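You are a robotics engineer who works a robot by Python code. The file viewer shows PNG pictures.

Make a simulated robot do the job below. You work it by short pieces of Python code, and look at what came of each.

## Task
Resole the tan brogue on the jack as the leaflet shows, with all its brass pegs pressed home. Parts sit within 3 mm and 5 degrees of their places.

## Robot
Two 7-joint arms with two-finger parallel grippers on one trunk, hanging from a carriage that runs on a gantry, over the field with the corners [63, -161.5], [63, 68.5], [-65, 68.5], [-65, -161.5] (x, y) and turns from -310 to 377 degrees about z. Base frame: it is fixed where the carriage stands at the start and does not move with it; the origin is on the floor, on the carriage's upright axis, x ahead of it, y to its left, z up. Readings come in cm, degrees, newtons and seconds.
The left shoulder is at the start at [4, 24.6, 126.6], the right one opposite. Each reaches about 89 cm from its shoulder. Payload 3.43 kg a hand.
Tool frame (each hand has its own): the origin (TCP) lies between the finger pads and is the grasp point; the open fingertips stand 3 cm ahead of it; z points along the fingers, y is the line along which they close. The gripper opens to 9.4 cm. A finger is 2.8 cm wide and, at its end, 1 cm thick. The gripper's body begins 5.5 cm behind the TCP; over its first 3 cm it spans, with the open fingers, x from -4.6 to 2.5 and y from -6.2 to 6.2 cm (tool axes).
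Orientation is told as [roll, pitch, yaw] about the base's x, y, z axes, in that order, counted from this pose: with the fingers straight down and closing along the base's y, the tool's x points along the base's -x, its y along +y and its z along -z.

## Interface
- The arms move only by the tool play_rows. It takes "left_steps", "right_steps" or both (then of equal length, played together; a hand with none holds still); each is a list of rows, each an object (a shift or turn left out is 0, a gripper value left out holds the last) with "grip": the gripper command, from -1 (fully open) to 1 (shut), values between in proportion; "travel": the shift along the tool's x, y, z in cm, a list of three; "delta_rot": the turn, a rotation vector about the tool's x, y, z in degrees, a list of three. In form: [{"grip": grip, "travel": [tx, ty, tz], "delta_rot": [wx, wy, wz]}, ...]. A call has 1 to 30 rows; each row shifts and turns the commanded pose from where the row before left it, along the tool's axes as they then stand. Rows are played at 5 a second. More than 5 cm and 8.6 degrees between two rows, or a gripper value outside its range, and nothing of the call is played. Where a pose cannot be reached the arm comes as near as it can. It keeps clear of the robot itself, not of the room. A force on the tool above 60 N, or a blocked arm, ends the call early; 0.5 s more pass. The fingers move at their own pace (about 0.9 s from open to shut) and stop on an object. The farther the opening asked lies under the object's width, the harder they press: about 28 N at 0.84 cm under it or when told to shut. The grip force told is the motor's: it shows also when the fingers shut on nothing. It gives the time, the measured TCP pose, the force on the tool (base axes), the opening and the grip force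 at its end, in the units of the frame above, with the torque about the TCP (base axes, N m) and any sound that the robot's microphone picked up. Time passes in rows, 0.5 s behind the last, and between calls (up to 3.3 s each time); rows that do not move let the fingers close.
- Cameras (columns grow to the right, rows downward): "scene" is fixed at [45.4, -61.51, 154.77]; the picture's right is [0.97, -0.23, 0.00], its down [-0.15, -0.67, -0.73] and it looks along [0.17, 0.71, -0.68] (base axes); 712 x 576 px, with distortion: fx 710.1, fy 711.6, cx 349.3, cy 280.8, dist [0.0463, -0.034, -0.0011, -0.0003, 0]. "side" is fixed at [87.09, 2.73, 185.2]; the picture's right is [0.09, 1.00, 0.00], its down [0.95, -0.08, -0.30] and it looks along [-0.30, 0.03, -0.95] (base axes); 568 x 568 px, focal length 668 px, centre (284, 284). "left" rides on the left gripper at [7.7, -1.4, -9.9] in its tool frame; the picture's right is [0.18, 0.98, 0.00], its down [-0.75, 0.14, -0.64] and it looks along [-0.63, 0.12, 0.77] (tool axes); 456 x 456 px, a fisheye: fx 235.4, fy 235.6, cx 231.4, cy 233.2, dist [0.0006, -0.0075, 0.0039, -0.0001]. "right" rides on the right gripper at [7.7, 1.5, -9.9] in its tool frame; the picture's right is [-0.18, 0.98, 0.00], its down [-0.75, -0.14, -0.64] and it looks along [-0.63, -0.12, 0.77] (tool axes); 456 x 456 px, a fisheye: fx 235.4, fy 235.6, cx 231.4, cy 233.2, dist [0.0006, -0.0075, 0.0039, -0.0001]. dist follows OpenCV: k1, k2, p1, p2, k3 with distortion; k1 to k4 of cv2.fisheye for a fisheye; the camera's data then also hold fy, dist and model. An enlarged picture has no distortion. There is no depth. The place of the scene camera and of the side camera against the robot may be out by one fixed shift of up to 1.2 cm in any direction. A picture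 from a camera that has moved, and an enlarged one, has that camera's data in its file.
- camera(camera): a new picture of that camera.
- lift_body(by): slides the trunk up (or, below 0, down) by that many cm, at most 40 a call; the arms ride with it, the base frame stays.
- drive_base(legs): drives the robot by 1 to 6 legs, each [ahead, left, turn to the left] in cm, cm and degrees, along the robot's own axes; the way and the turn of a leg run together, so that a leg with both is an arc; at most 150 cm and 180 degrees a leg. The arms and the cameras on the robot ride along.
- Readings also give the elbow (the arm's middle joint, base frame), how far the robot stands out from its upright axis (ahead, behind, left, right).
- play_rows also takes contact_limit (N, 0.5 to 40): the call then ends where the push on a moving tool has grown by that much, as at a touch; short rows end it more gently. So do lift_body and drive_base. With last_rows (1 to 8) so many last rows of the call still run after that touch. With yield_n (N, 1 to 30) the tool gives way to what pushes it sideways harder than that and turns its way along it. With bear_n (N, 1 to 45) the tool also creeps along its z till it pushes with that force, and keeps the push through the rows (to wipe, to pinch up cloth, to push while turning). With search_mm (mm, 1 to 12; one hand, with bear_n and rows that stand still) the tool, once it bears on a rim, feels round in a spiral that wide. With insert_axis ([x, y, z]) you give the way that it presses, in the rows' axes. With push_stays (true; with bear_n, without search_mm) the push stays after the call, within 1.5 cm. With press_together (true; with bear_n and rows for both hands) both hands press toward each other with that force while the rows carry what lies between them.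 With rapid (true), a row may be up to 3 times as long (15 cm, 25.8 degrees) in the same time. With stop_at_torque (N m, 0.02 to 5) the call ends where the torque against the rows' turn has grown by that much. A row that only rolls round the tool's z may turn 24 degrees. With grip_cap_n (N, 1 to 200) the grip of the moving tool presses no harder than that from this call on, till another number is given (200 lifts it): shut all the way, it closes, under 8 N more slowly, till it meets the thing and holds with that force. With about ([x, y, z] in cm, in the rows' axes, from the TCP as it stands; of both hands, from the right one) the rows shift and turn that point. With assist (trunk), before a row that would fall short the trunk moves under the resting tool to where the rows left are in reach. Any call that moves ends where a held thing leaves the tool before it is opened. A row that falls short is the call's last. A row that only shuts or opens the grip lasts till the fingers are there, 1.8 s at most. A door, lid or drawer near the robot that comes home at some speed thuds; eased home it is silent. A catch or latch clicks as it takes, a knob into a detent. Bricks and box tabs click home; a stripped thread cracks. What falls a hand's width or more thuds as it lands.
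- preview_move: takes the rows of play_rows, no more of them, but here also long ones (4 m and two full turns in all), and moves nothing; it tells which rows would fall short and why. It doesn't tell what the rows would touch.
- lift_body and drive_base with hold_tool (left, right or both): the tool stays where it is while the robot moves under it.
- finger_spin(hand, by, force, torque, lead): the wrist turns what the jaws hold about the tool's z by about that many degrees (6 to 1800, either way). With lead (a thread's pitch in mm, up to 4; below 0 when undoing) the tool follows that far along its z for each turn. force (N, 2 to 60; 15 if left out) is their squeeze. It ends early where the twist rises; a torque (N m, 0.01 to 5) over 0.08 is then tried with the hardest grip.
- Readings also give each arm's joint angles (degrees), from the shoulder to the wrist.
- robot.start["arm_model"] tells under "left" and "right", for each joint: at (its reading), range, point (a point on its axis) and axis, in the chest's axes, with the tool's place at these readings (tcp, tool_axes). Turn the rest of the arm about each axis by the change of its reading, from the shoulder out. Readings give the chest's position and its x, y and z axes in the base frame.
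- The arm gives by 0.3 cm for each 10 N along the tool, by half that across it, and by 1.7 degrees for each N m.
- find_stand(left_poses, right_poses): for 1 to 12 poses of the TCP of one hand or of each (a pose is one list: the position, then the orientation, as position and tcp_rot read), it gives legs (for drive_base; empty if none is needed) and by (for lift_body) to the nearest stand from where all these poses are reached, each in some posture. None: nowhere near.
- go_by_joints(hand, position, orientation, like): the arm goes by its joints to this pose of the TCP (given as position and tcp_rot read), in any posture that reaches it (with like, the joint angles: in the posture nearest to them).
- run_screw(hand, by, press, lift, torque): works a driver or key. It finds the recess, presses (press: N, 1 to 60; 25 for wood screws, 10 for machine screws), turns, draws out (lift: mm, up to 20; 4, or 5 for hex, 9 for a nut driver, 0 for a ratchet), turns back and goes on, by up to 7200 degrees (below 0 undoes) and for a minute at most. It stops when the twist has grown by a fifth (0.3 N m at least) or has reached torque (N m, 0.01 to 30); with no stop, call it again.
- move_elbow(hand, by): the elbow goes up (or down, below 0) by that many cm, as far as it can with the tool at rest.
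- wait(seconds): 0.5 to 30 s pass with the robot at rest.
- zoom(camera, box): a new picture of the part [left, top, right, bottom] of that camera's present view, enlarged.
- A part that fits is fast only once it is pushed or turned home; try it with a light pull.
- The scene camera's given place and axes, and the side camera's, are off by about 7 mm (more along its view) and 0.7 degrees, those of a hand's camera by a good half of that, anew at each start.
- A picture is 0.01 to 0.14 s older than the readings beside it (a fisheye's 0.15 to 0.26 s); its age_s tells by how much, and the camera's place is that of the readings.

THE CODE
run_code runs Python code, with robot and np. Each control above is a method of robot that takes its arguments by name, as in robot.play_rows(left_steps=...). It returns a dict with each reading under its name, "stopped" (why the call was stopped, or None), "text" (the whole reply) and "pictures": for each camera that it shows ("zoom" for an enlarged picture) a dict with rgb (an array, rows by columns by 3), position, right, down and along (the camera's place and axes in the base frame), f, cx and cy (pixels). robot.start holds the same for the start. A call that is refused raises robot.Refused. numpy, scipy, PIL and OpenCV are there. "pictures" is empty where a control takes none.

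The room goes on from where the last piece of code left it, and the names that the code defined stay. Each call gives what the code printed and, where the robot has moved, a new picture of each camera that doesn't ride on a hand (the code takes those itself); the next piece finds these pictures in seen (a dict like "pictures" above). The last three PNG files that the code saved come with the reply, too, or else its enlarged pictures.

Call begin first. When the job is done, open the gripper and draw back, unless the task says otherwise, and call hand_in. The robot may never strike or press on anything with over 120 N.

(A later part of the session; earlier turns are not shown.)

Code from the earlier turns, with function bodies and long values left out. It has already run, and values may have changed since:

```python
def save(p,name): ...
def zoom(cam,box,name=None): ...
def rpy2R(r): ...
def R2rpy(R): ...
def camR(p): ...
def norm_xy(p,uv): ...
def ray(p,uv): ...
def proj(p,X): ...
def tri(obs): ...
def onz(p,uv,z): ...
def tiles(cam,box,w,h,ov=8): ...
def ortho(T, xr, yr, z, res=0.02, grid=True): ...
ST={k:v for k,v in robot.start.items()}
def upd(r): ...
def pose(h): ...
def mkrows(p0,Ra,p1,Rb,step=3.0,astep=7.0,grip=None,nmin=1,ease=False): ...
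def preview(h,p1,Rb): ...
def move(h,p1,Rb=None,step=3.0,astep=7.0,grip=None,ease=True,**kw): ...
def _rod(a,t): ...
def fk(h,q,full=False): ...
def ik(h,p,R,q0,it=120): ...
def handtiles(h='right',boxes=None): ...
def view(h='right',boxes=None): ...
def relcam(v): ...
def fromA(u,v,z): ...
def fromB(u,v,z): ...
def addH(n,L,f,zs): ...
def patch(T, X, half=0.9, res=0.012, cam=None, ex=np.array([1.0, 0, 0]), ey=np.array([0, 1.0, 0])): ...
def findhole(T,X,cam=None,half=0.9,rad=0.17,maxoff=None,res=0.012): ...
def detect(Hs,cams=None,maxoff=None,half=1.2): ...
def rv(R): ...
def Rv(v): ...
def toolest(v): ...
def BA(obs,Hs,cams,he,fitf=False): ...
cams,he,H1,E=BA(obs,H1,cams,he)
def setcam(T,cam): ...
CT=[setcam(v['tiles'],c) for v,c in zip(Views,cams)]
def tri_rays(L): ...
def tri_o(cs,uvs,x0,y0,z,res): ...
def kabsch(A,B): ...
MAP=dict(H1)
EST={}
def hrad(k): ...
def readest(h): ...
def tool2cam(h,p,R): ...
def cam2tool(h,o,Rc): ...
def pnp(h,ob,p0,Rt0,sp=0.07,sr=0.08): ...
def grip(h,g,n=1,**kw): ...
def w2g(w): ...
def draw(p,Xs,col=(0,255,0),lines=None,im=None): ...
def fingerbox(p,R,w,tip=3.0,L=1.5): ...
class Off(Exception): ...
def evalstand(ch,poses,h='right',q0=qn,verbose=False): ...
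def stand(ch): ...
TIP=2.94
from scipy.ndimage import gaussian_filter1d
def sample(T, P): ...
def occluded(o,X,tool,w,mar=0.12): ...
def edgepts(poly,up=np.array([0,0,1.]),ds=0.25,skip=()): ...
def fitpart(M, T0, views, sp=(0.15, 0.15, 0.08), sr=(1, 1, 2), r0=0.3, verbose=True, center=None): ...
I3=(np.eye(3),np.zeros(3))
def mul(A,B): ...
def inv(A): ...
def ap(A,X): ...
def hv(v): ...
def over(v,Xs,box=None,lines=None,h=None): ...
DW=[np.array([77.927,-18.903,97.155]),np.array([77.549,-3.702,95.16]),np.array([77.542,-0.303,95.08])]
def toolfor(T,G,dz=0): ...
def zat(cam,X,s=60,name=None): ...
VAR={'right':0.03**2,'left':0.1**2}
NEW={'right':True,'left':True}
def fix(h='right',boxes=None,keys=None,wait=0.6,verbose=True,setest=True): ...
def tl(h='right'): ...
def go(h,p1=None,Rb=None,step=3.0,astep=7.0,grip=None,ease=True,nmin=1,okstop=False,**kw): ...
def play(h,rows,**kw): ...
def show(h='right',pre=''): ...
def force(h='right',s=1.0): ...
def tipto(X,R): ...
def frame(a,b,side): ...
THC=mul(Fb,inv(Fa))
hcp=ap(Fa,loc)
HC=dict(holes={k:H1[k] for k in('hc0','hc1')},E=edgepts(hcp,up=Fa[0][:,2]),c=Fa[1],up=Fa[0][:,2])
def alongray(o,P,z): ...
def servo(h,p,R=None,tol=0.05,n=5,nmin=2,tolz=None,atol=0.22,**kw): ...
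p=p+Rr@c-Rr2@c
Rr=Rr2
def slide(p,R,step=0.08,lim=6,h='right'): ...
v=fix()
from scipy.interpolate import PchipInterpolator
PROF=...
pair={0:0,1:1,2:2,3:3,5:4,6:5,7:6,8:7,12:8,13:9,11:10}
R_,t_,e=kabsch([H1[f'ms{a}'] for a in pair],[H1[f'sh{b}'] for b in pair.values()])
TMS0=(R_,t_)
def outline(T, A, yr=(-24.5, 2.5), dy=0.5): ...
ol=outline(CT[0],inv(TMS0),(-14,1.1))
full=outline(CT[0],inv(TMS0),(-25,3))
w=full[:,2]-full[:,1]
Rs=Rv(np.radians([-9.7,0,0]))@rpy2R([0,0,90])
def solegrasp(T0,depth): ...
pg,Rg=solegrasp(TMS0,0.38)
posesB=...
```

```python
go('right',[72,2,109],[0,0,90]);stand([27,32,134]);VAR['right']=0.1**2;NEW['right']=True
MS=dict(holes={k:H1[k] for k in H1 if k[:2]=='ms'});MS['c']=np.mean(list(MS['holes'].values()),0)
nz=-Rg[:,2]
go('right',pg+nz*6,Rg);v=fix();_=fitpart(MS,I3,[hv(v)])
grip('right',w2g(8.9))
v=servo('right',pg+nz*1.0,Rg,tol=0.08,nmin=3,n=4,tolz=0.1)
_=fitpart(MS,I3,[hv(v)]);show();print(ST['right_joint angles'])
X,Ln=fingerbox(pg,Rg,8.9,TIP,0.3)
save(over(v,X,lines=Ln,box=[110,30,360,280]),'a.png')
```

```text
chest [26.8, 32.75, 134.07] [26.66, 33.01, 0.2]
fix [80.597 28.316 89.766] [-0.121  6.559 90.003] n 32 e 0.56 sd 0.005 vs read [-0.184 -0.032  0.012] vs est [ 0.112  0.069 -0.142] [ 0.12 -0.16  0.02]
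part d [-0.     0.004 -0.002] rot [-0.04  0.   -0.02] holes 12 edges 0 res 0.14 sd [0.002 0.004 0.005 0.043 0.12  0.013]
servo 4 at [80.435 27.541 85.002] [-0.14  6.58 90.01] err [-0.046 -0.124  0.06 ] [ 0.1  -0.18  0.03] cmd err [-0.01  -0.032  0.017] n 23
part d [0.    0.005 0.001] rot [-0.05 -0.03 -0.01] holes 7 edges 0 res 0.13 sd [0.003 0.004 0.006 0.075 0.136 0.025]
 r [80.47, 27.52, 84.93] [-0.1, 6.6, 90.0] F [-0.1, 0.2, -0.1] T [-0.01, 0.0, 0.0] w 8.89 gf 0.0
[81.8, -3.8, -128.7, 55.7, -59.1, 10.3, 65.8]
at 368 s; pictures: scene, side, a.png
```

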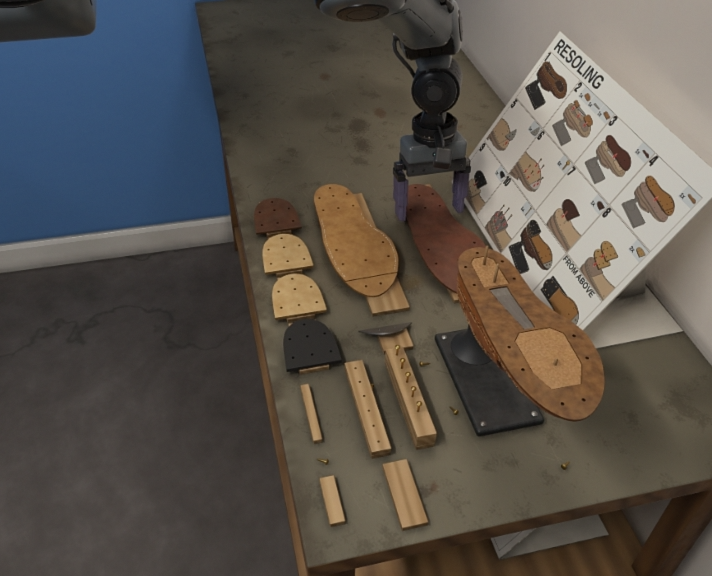

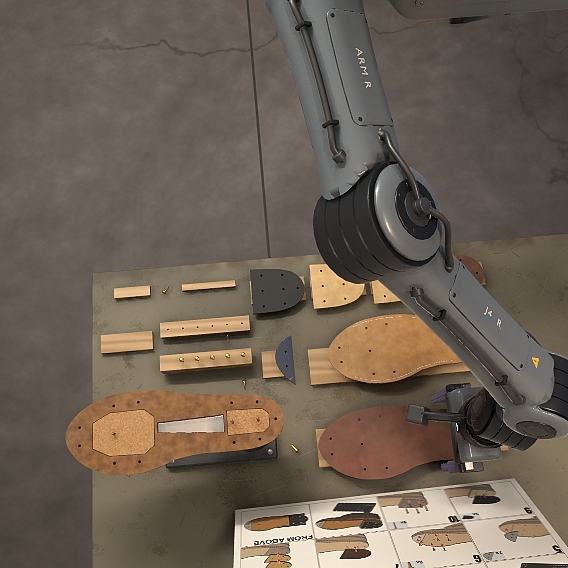

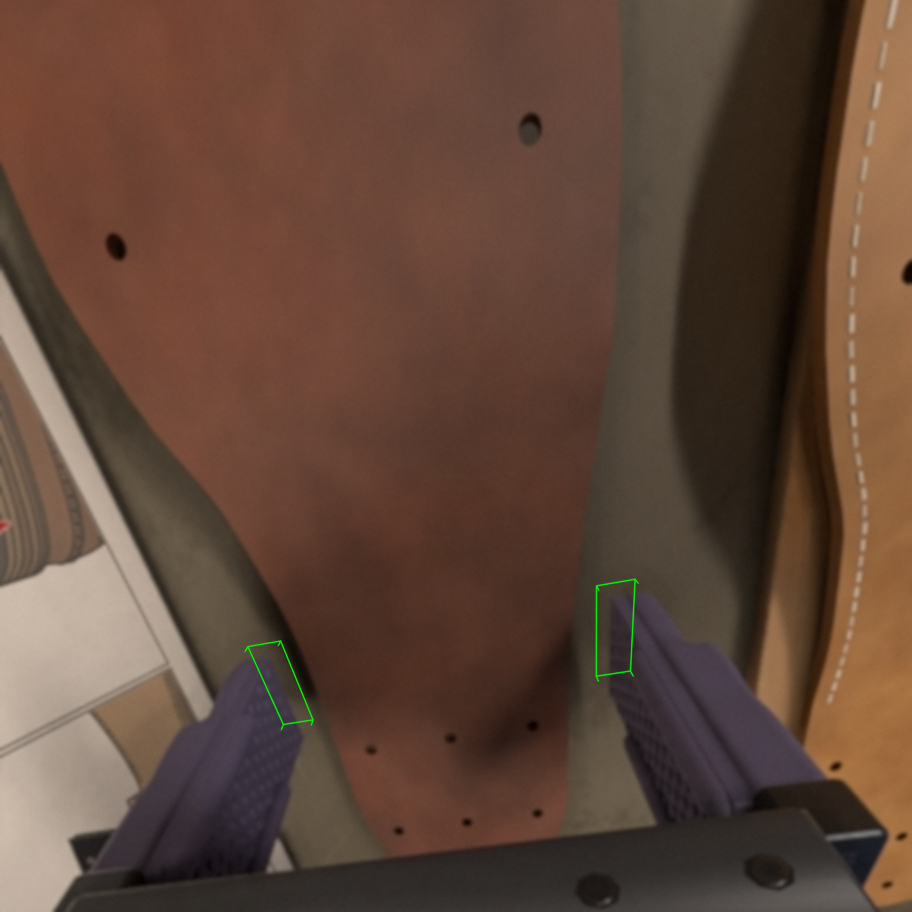

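```python
v=servo('right',pg-nz*0.03,Rg,tol=0.1,nmin=1,n=4,tolz=0.05,atol=0.5)
for k in list(MAP):
    if k[:2]=='ms': MAP.pop(k)
grip('right',w2g(8.0));grip('right',1,grip_cap_n=200);grip('right',1,n=3);show()
v=fix(setest=False);Tp=fitpart(MS,I3,[hv(v)],sp=(0.2,0.2,0.1),r0=0.5);G=mul(inv(tl()),Tp)
go('right',EST['right'][0]+[0,0,2.5],step=0.5);show();v=fix()
Tp=fitpart(MS,mul(tl(),G),[hv(v)],sp=(0.1,0.1,0.1),sr=2,r0=0.5);G=mul(inv(tl()),Tp)
v=fix(wait=3);Tp=fitpart(MS,mul(tl(),G),[hv(v)],sp=(0.1,0.1,0.1),sr=2,r0=0.3);G=mul(inv(tl()),Tp)
save(over(v,ap(Tp,list(MS['holes'].values())),box=[110,10,360,260]),'a.png');zc=zat('scene',pg-[0,3,0],70,'c.png')
```

```text
servo 1 at [80.499 27.529 83.956] [-0.17  6.57 90.  ] err [ 0.019 -0.017  0.037] [ 0.11 -0.21  0.03] cmd err [ 0.006 -0.001  0.012] n 20
 r [80.57, 27.62, 83.91] [-0.2, 6.6, 90.0] F [0.8, 0.2, 0.3] T [-0.05, 0.0, 0.03] w 7.67 gf 27.8
fix [80.512 27.528 83.948] [-0.205  6.618 90.006] n 11 e 0.41 sd 0.013 vs read [-0.102 -0.032 -0.063] vs est [ 0.025 -0.016  0.017] [-0.04 -0.04  0.01]
part d [0.008 0.009 0.002] rot [-0.07 -0.04  0.01] holes 7 edges 0 res 0.11 sd [0.003 0.004 0.005 0.071 0.13  0.024]
 r [80.53, 27.6, 86.6] [-0.2, 6.5, 90.0] F [-0.4, 1.3, -0.9] T [0.03, -0.02, 0.0] w 7.67 gf 27.6
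fix [80.453 27.569 86.493] [-0.147  6.522 89.994] n 17 e 0.39 sd 0.011 vs read [-0.077 -0.014 -0.092] vs est [-0.033  0.026  0.062] [ 0.05  0.02 -0.01]
part d [-0.002  0.003 -0.012] rot [ 0.09 -0.14  0.  ] holes 5 edges 0 res 0.09 sd [0.003 0.008 0.009 0.112 0.205 0.04 ]
fix [80.447 27.575 86.485] [-0.135  6.52  90.   ] n 17 e 0.47 sd 0.011 vs read [-0.052 -0.016 -0.078] vs est [-0.03   0.024  0.036] [0.   0.01 0.  ]
part d [ 0.    -0.002 -0.009] rot [ 0.21  0.06 -0.  ] holes 5 edges 0 res 0.15 sd [0.003 0.009 0.009 0.112 0.207 0.04 ]
at 378 s; pictures: scene, side, a.png, c.png
```

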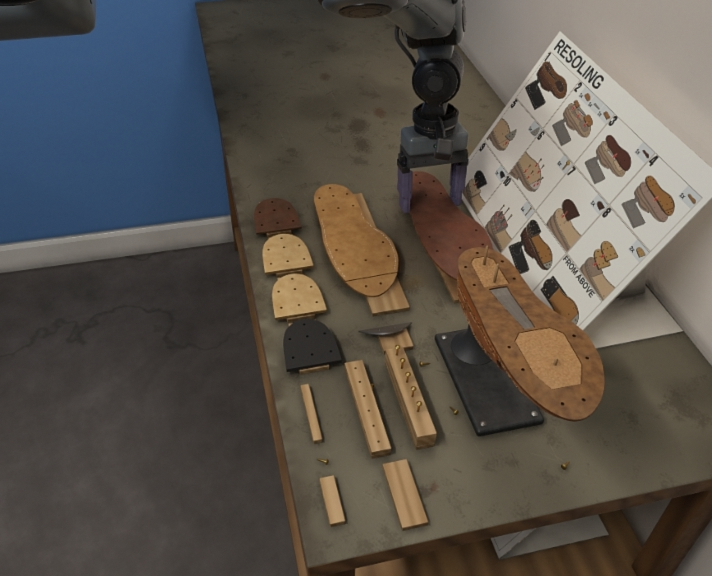

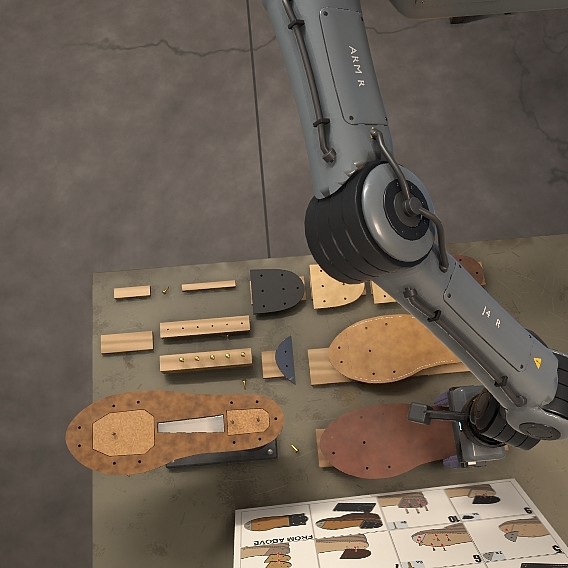

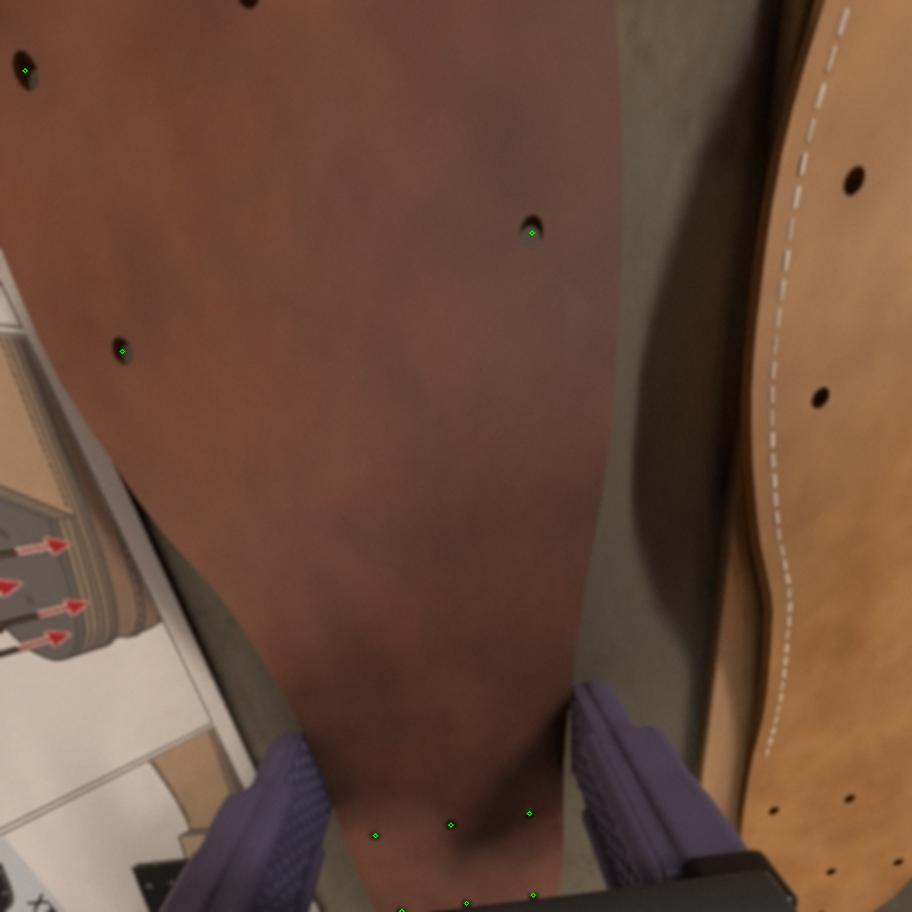

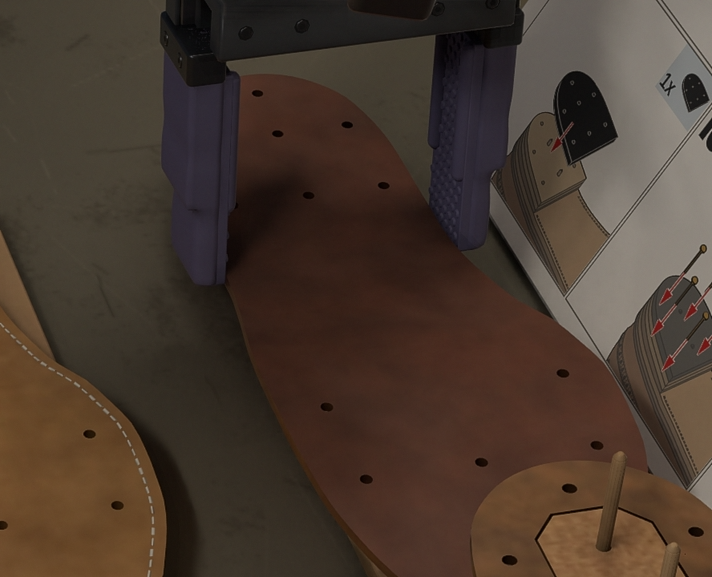

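```python
def shiftz(T,dz): return T[0],T[1]+[0,0,dz]
TMS=shiftz(TMS0,0.38)
p,Rr=toolfor(TMS,G);print(p,R2rpy(Rr))
go('right',[79,28,105.5],step=1.5);go('right',p+[0,0,6.5],Rr,step=1.5)
SHK={k:MAP.pop(k) for k in list(MAP) if k[:2]=='sh'}
v=fix()
def scenetiles(Xs,s=62):
    return [zat('scene',X,s) for X in Xs]
def checkpart(M,G,v,Xs,**kw):
    Tc=scenetiles(Xs)
    Tp=fitpart(M,mul(tl(),G),[hv(v),(Tc,(v['tp'],v['tR']),ST['right_grip_width'])],**kw);return Tp,Tc
Tp,Tc=checkpart(MS,G,v,[[77.5,-2,101.5],[77.9,-19,103.5]],sp=0.15,sr=1,r0=0.4);G=mul(inv(tl()),Tp)
p,Rr=toolfor(TMS,G);print(p,R2rpy(Rr))
v=servo('right',p+[0,0,3.35],Rr,tol=0.06,nmin=4,n=6,tolz=0.1)
Tp,Tc=checkpart(MS,G,v,[[77.5,-2,98.5],[77.9,-19,100.5]],sp=0.1,sr=0.5);G=mul(inv(tl()),Tp)
print(ap(Tp,[H1['ms4'],H1['ms9'],H1['ms10']])-DW)
save(Tc[0],'a.png');save(v['full'],'b.png')
```

```text
[77.401 -5.826 98.38 ] [-0.125  9.869 90.003]
fix [ 77.342  -5.78  105.061] [-0.032 10.129 90.13 ] n 16 e 0.36 sd 0.034 vs read [ 0.022 -0.018 -0.058] vs est [-0.059  0.047  0.181] [-0.26  0.09  0.11]
part d [-0.001 -0.042 -0.03 ] rot [1.07 0.07 0.04] holes 12 edges 0 res 0.14 sd [0.006 0.009 0.01  0.018 0.059 0.016]
[77.403 -5.748 98.324] [-0.193 10.944 89.948]
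servo 5 at [ 77.462  -5.764 101.716] [-0.24 11.11 90.14] err [ 0.059 -0.016  0.042] [-0.16 -0.05  0.2 ] cmd err [ 0.006 -0.     0.01 ] n 16
part d [ 0.006  0.01  -0.032] rot [ 0.67 -0.05  0.02] holes 15 edges 0 res 0.34 sd [0.003 0.005 0.006 0.017 0.059 0.014]
[[ 0.113 -0.017  3.683]
 [ 0.059 -0.002  3.813]
 [ 0.045 -0.002  3.843]]
at 400 s; pictures: scene, side, a.png, b.png
```

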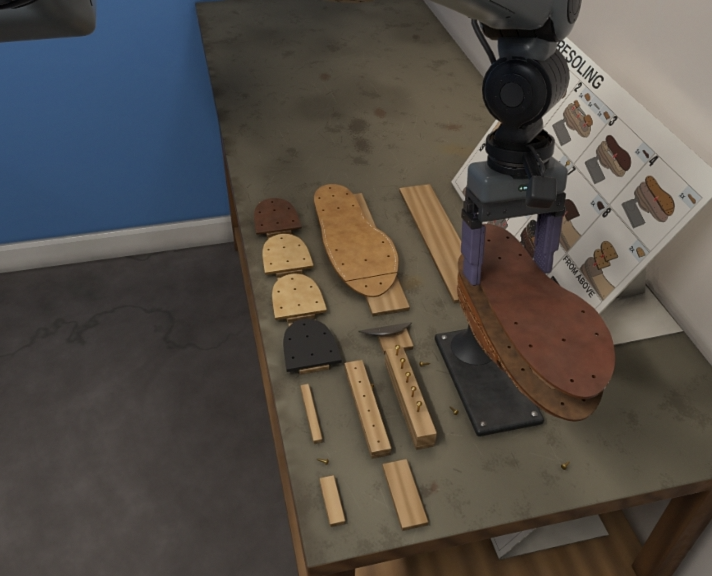

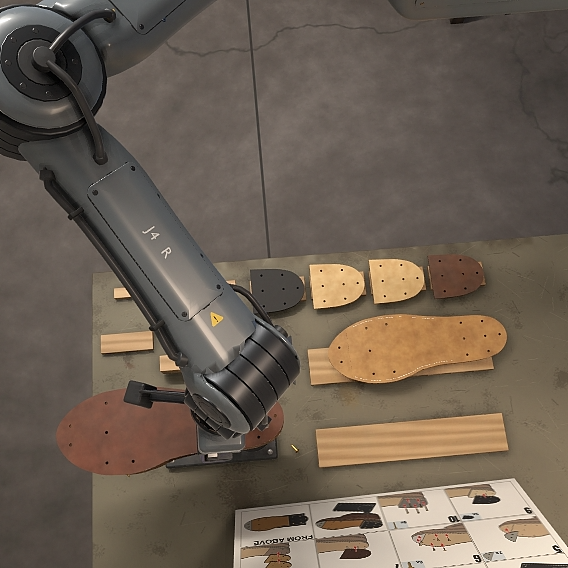

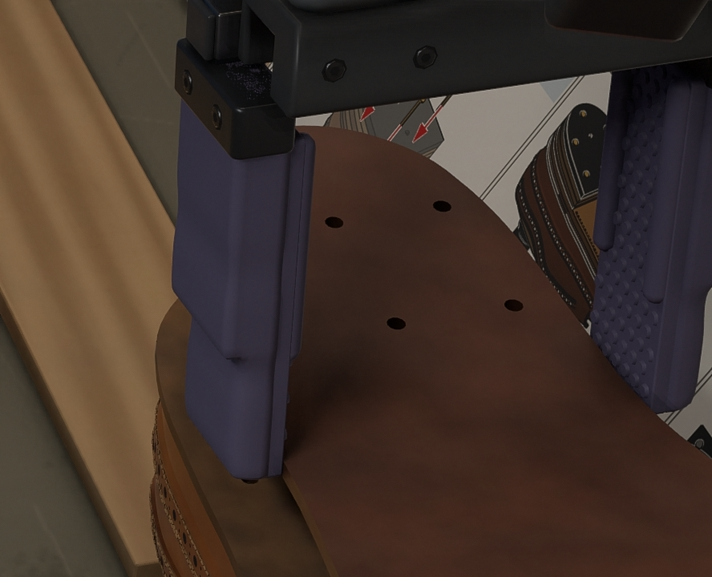

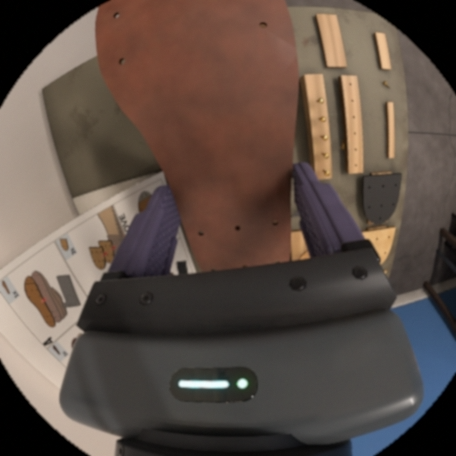

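```python
p,Rr=toolfor(TMS,G);print(p,R2rpy(Rr))
r,F=slide(p+[0,0,2.2],Rr,step=0.08,lim=6)
if not r['stopped']: r,F=slide(p+[0,0,1.15],Rr,step=0.12,lim=6)
v=fix(setest=False,wait=0);print(v['tp']-p)
Tp,Tc=checkpart(MS,G,v,[[77.5,-2,97],[77.9,-19,98.5]],sp=0.1,sr=0.7);G=mul(inv(tl()),Tp)
print(ap(Tp,[H1['ms4'],H1['ms9'],H1['ms10']])-DW)
save(Tc[0],'a.png');save(Tc[1],'b.png')
```

```text
[77.4   -5.736 98.302] [-0.138 11.616 89.945]
slide: z left 0.00 F [ 0.4 -0.1 -1. ] T [0.04 0.   0.01]
slide: z left 0.00 F [ 0.4 -0.3  1.3] T [-0.02  0.    0.06]
fix [77.409 -5.736 99.496] [-0.101 11.634 89.674] n 16 e 0.32 sd 0.03 vs read [ 0.01   0.095 -0.022] vs est [ 0.008 -0.     0.044] [-0.02  0.04 -0.28]
[ 0.008 -0.     1.194]
part d [-0.    -0.023 -0.121] rot [ 2.69 -0.    0.05] holes 14 edges 0 res 0.53 sd [0.003 0.003 0.004 0.027 0.06  0.016]
[[-0.049 -0.066  1.059]
 [ 0.011  0.011  1.768]
 [ 0.023  0.011  1.926]]
at 408 s; pictures: scene, side, a.png, b.png
```

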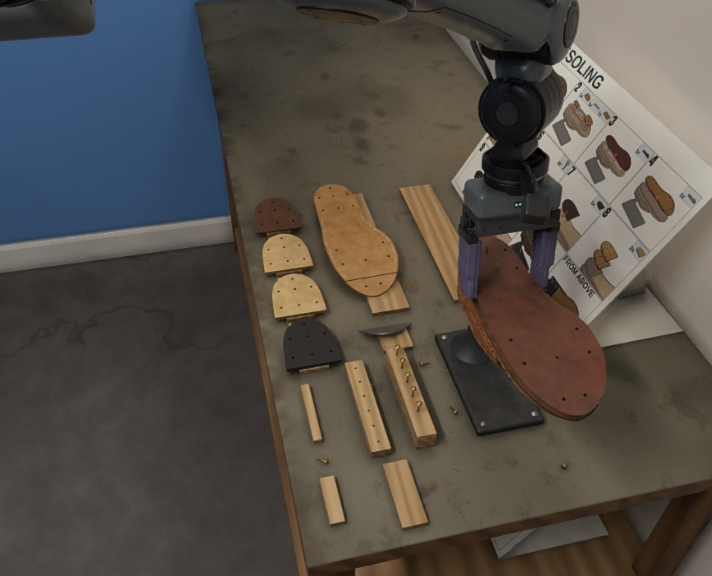

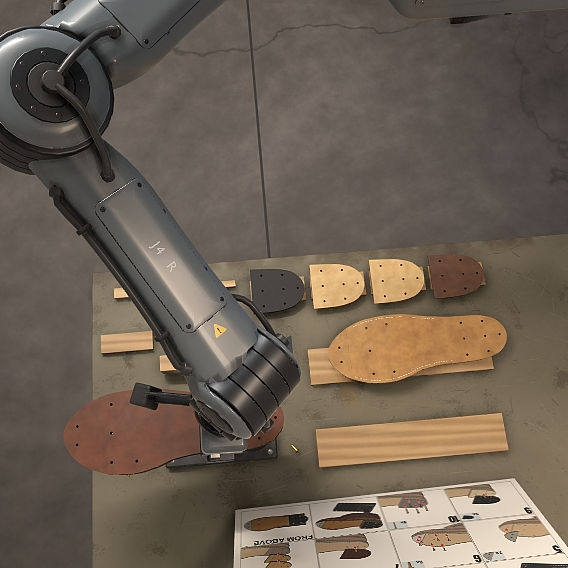

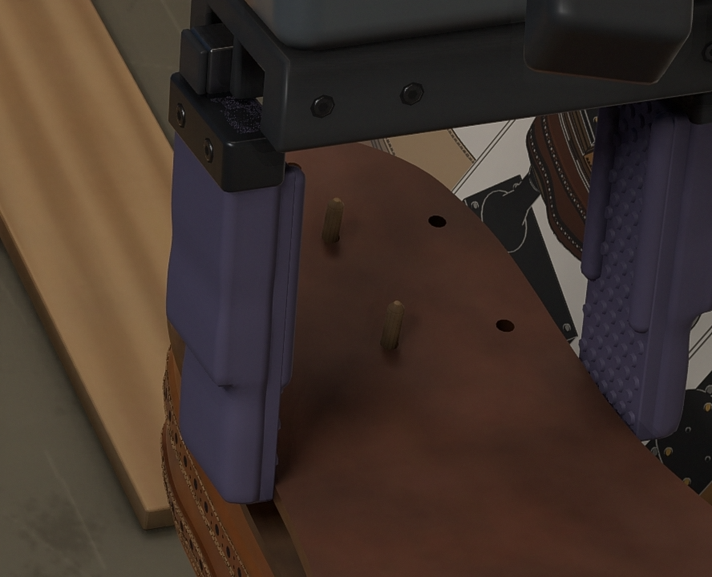

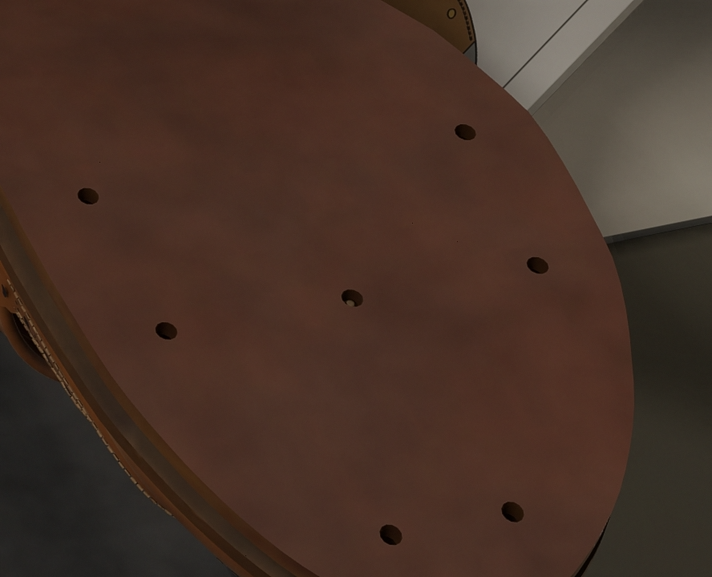

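```python
r,F=slide(p+[0,0,-0.2],Rv(np.radians([0,0,0.12]))@Rr,step=0.08,lim=6)
v=fix(setest=False,wait=0);print(v['tp']-p)
Tp,Tc=checkpart(MS,mul(inv(tl()),TMS),v,[[77.5,-2,96],[77.9,-19,97.5]],sp=0.3,sr=1.5,r0=0.5)
print(ap(Tp,[H1['ms4'],H1['ms9'],H1['ms10']])-DW)
save(Tc[0],'a.png');save(Tc[1],'b.png')
```

```text
STOPPED stopped in row 15 (right hand): the force on the tool changed by as much as was asked; the comm
slide: z left 0.56 F [-0.4  0.4  0.9] T [0.   0.01 0.05]
fix [77.42  -5.708 98.609] [-0.088 11.654 89.692] n 17 e 0.39 sd 0.031 vs read [-0.016 -0.039 -0.071] vs est [ 0.019  0.028 -0.053] [-0.04  0.05 -0.33]
[0.019 0.028 0.307]
part d [-0.003  0.039  0.392] rot [-1.88  0.06 -0.18] holes 16 edges 0 res 0.24 sd [0.002 0.002 0.004 0.018 0.052 0.014]
[[-0.028  0.081  1.056]
 [ 0.017  0.007  0.556]
 [ 0.026  0.002  0.444]]
at 412 s; pictures: scene, side, a.png, b.png
```

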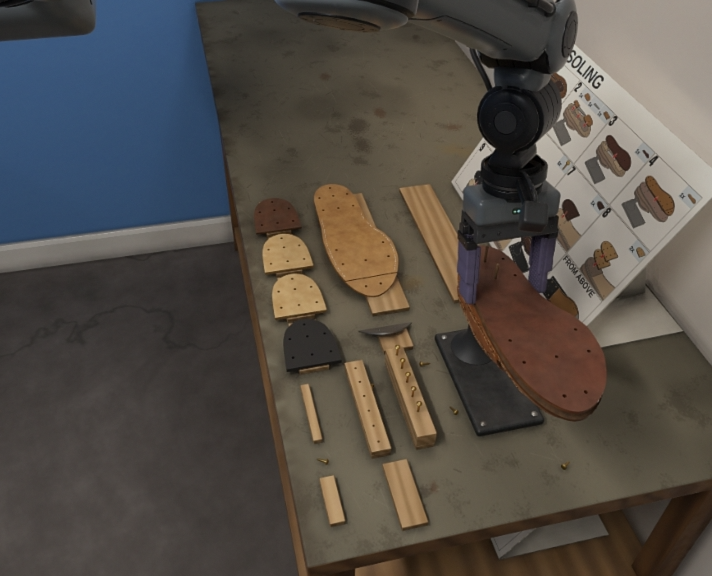

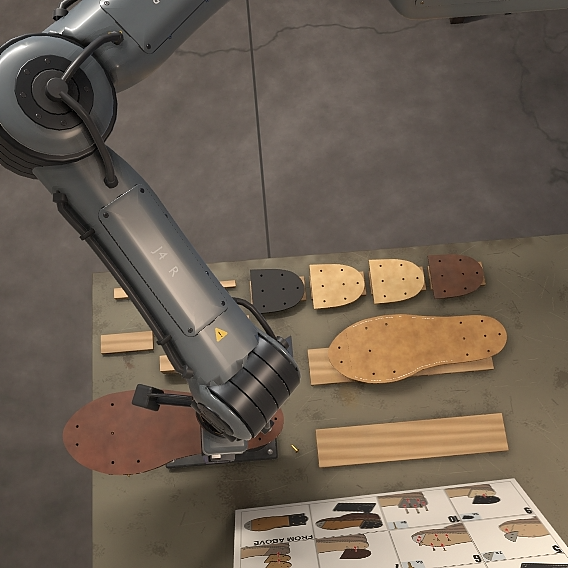

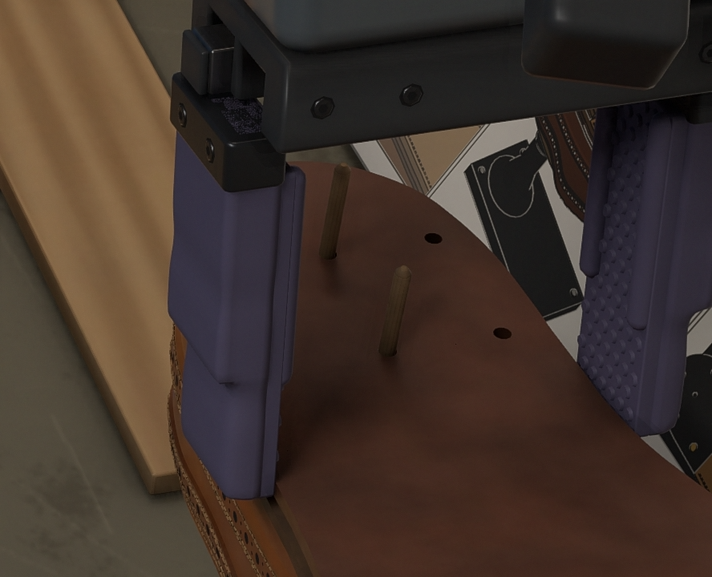

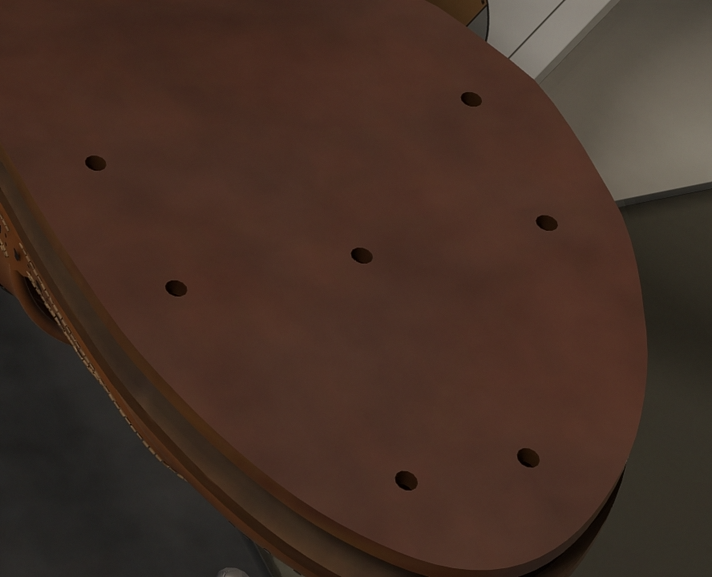

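```python
grip('right',w2g(9.0),n=4)
go('right',EST['right'][0]+[0,0.4,4],step=0.8);v=fix()
def fitfree(M,T,v,Xs,**kw):
    Tc=scenetiles(Xs);Tp=fitpart(M,T,[hv(v),(Tc,(v['tp'],v['tR']),ST['right_grip_width'])],**kw);return Tp,Tc
Tp,Tc=fitfree(MS,TMS,v,[[77.5,-2,96],[77.9,-19,97.5]],sp=0.3,sr=1.5,r0=0.6)
print(ap(Tp,[H1['ms4'],H1['ms9'],H1['ms10']])-DW)
save(Tc[0],'a.png');save(Tc[1],'b.png')
```

```text
fix [ 77.476  -5.517 102.511] [-0.16  11.6   90.167] n 15 e 0.36 sd 0.028 vs read [-0.007 -0.014 -0.014] vs est [ 0.076 -0.181 -0.151] [ 0.02 -0.02  0.16]
part d [0.022 0.029 0.415] rot [-1.92  0.02  0.28] holes 18 edges 0 res 0.41 sd [0.002 0.003 0.004 0.017 0.05  0.014]
[[ 0.064  0.074  1.085]
 [-0.01  -0.004  0.574]
 [-0.028 -0.009  0.46 ]]
at 417 s; pictures: scene, side, a.png, b.png
```

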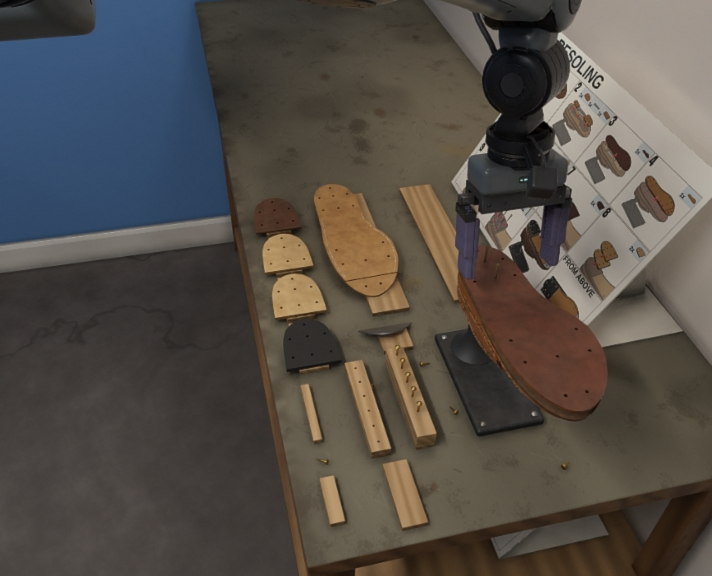

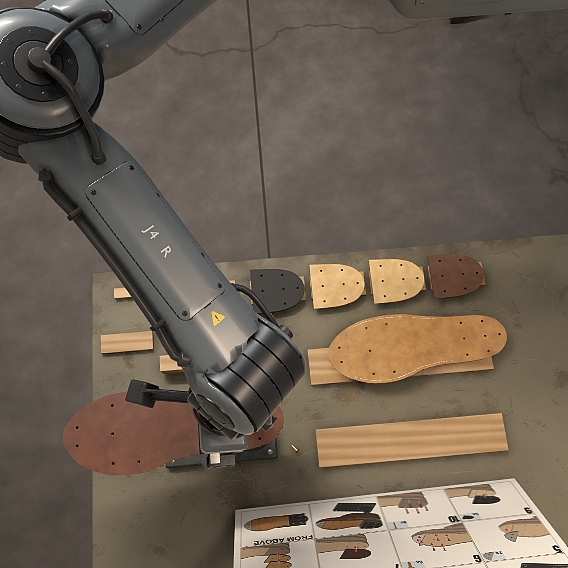

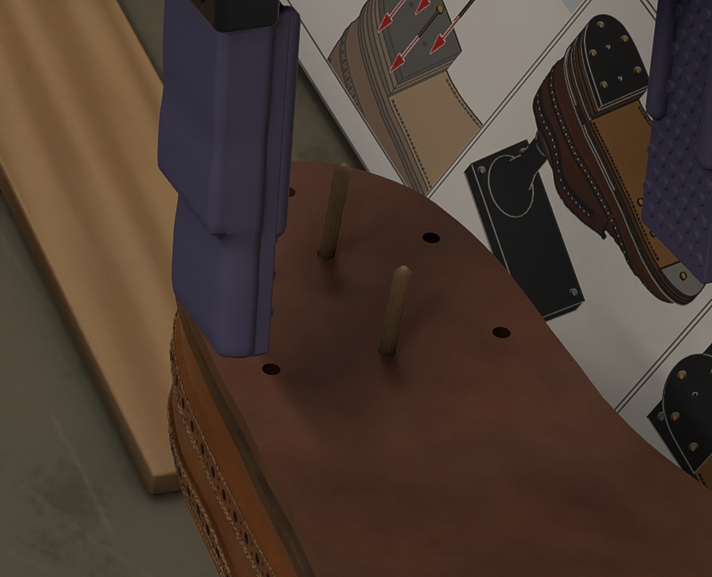

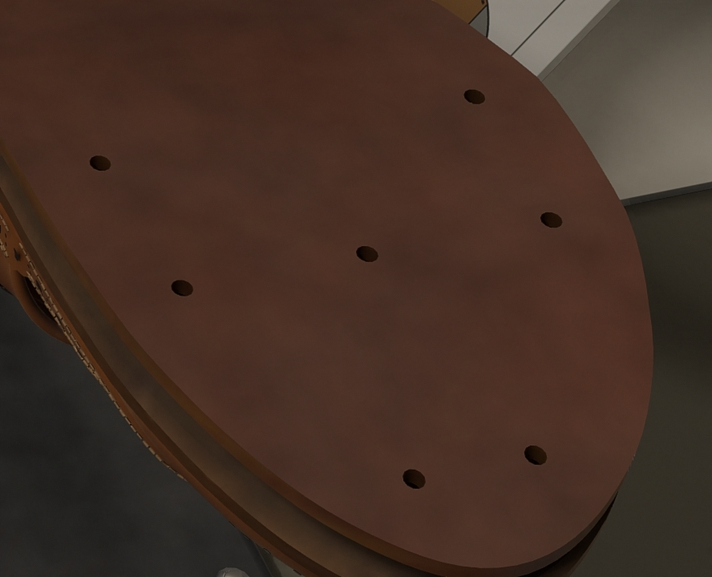

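```python
go('right',[77.8,-10,105.5],[0,0,90]);grip('right',1,grip_cap_n=20)
ztop=float(PROF(-21.7))+0.38
go('right',[77.85,-23.0,ztop+TIP+1.6],[0,0,90]);v=fix()
r,F=slide(np.array([77.85,-23.0,ztop+TIP-0.2]),rpy2R([0,0,90]),step=0.06,lim=8)
v=fix(setest=False,wait=0);print(v['tp'][2]-TIP-ztop)
Tp,Tc=fitfree(MS,TMS,v,[[77.5,-2,96],[77.9,-19,97.5]],sp=0.3,sr=1.5,r0=0.6)
print(ap(Tp,[H1['ms4'],H1['ms9'],H1['ms10']])-DW)
save(Tc[0],'a.png');save(Tc[1],'b.png')
```

```text
fix [ 77.777 -22.898 101.782] [ 0.121 -0.256 89.804] n 10 e 0.28 sd 0.05 vs read [-0.002 -0.078  0.048] vs est [-0.073  0.102  0.017] [ 0.26  0.12 -0.2 ]
STOPPED stopped in row 30 (right hand): the force on the tool changed by as much as was asked; the comm
slide: z left 0.23 F [ 0.3  0.4 -0.1] T [-0.04  0.02  0.03]
fix [ 77.737 -22.808 100.164] [ 0.239  0.177 89.796] n 9 e 0.18 sd 0.047 vs read [0.032 0.021 0.006] vs est [-0.105  0.181 -0.027] [-0.21  0.22 -0.18]
-0.0014940067856628048
part d [-0.003 -0.011 -0.018] rot [ 0.01 -0.01 -0.07] holes 8 edges 0 res 0.17 sd [0.005 0.009 0.011 0.028 0.082 0.018]
[[-0.014 -0.009  0.366]
 [ 0.006 -0.009  0.364]
 [ 0.009 -0.01   0.364]]
at 432 s; pictures: scene, side, a.png, b.png
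```

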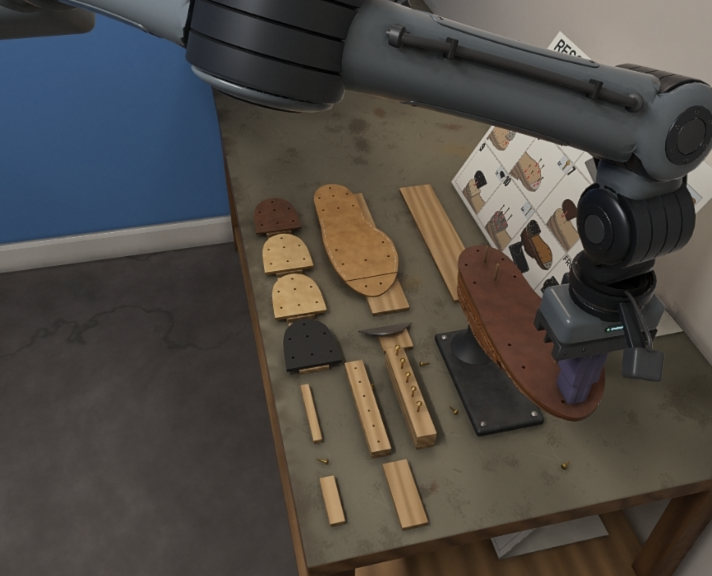

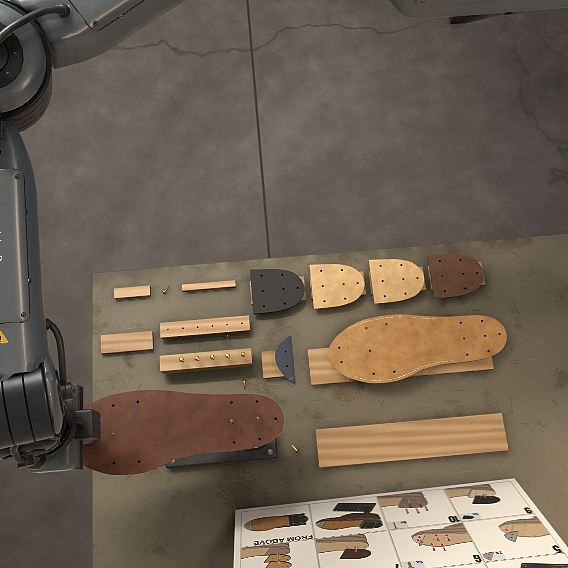

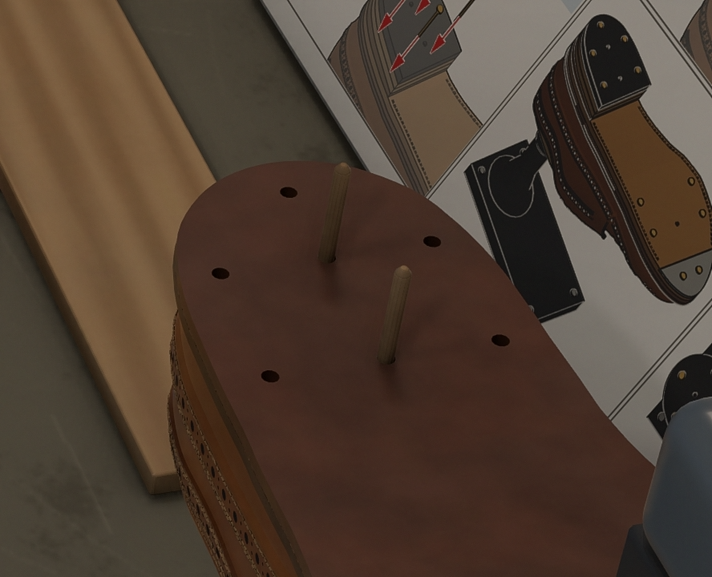

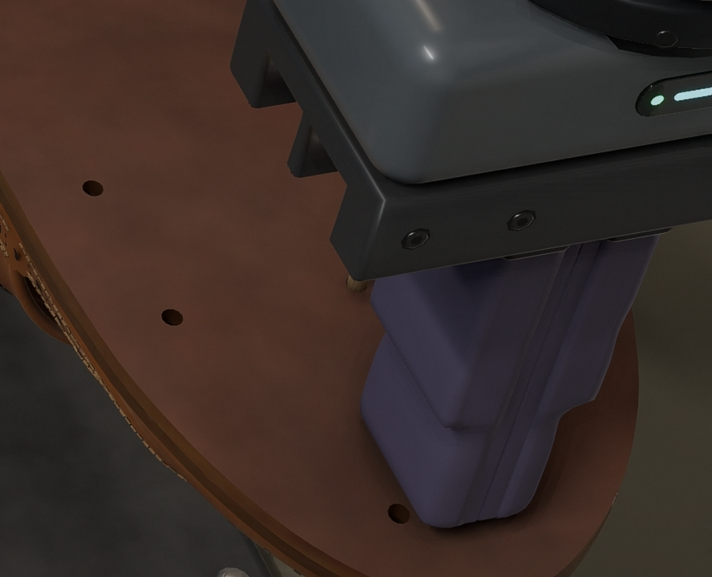

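```python
go('right',EST['right'][0]+[0,0,5],step=1);grip('right',w2g(8.9))
go('right',[77.5,-8,105],[0,0,90]);v=fix()
TMSf,Tc=fitfree(MS,Tp,v,[[77.5,-2,96],[77.9,-19,97.5]],sp=0.1,sr=0.5,r0=0.2)
print(ap(TMSf,[H1['ms4'],H1['ms9'],H1['ms10']])-DW)
for k in MS['holes']:
    if k not in('ms4','ms9','ms10'): MAP[k]=ap(TMSf,H1[k])
pr={a:b for a,b in pair.items() if a>1}
R_,t_,e=kabsch([H1[f'os{a}'] for a in pr],[H1[f'sh{b}'] for b in pr.values()]);TOS0=(R_,t_);print(e.T,ap(TOS0,[H1['os0'],H1['os1']])-[H1['sh0'],H1['sh1']])
OS=dict(holes={k:H1[k] for k in H1 if k[:2]=='os'});OS['c']=np.mean(list(OS['holes'].values()),0)
pg,Rg=solegrasp(TOS0,0.45);nz=-Rg[:,2];print(pg,R2rpy(Rg),fingerbox(pg,Rg,8.9,TIP,0.3)[0][:4])
go('right',[68,26,104],Rg);go('right',pg+nz*5,Rg);v=fix();_=fitpart(OS,I3,[hv(v)])
v=servo('right',pg+nz*1.0,Rg,tol=0.08,nmin=3,n=4,tolz=0.1)
_=fitpart(OS,I3,[hv(v)]);show()
X,Ln=fingerbox(pg,Rg,8.9,TIP,0.3)
save(over(v,X,lines=Ln,box=[110,30,360,280]),'a.png')
```

```text
fix [ 77.24   -7.856 104.827] [ 0.207  0.27  90.215] n 18 e 0.58 sd 0.025 vs read [-0.001  0.017  0.037] vs est [-0.26   0.144 -0.173] [-0.27  0.21  0.21]
part d [ 0.002  0.014 -0.005] rot [0.01 0.03 0.01] holes 19 edges 0 res 0.63 sd [0.003 0.004 0.005 0.019 0.059 0.015]
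[[-0.01   0.005  0.358]
 [ 0.006  0.005  0.36 ]
 [ 0.009  0.005  0.361]]
[[-0.    -0.     0.002  0.002 -0.001  0.    -0.001 -0.001 -0.   ]
 [ 0.003  0.    -0.    -0.     0.001  0.003 -0.004 -0.003 -0.001]
 [-0.001  0.002 -0.002 -0.    -0.001 -0.     0.004  0.002 -0.003]] [[-0.001  0.001 -0.202]
 [-0.001  0.001 -0.206]]
[66.062 30.417 84.026] [-0.038  6.694 91.937] [[70.476 31.615 80.946]
 [70.57  28.836 81.273]
 [71.57  28.87  81.273]
 [71.476 31.649 80.947]]
fix [66.274 31.052 89.135] [-0.081  6.623 91.781] n 25 e 0.67 sd 0.005 vs read [-0.058  0.003  0.018] vs est [0.235 0.052 0.142] [ 0.07 -0.04 -0.15]
part d [-0.003  0.005  0.   ] rot [-0.05 -0.05 -0.03] holes 11 edges 0 res 0.08 sd [0.002 0.004 0.006 0.057 0.115 0.015]
servo 3 at [66.003 30.519 84.994] [-0.07  6.64 91.79] err [-0.055 -0.015 -0.025] [ 0.06 -0.03 -0.15] cmd err [-0.018 -0.001 -0.007] n 20
part d [-0.002  0.004  0.001] rot [-0.03 -0.06 -0.01] holes 7 edges 0 res 0.13 sd [0.003 0.004 0.006 0.075 0.131 0.024]
 r [66.14, 30.51, 84.97] [-0.1, 6.6, 91.9] F [0.1, 0.2, -0.1] T [0.0, 0.0, 0.04] w 8.9 gf 0.1
at 451 s; pictures: scene, side, a.png
```

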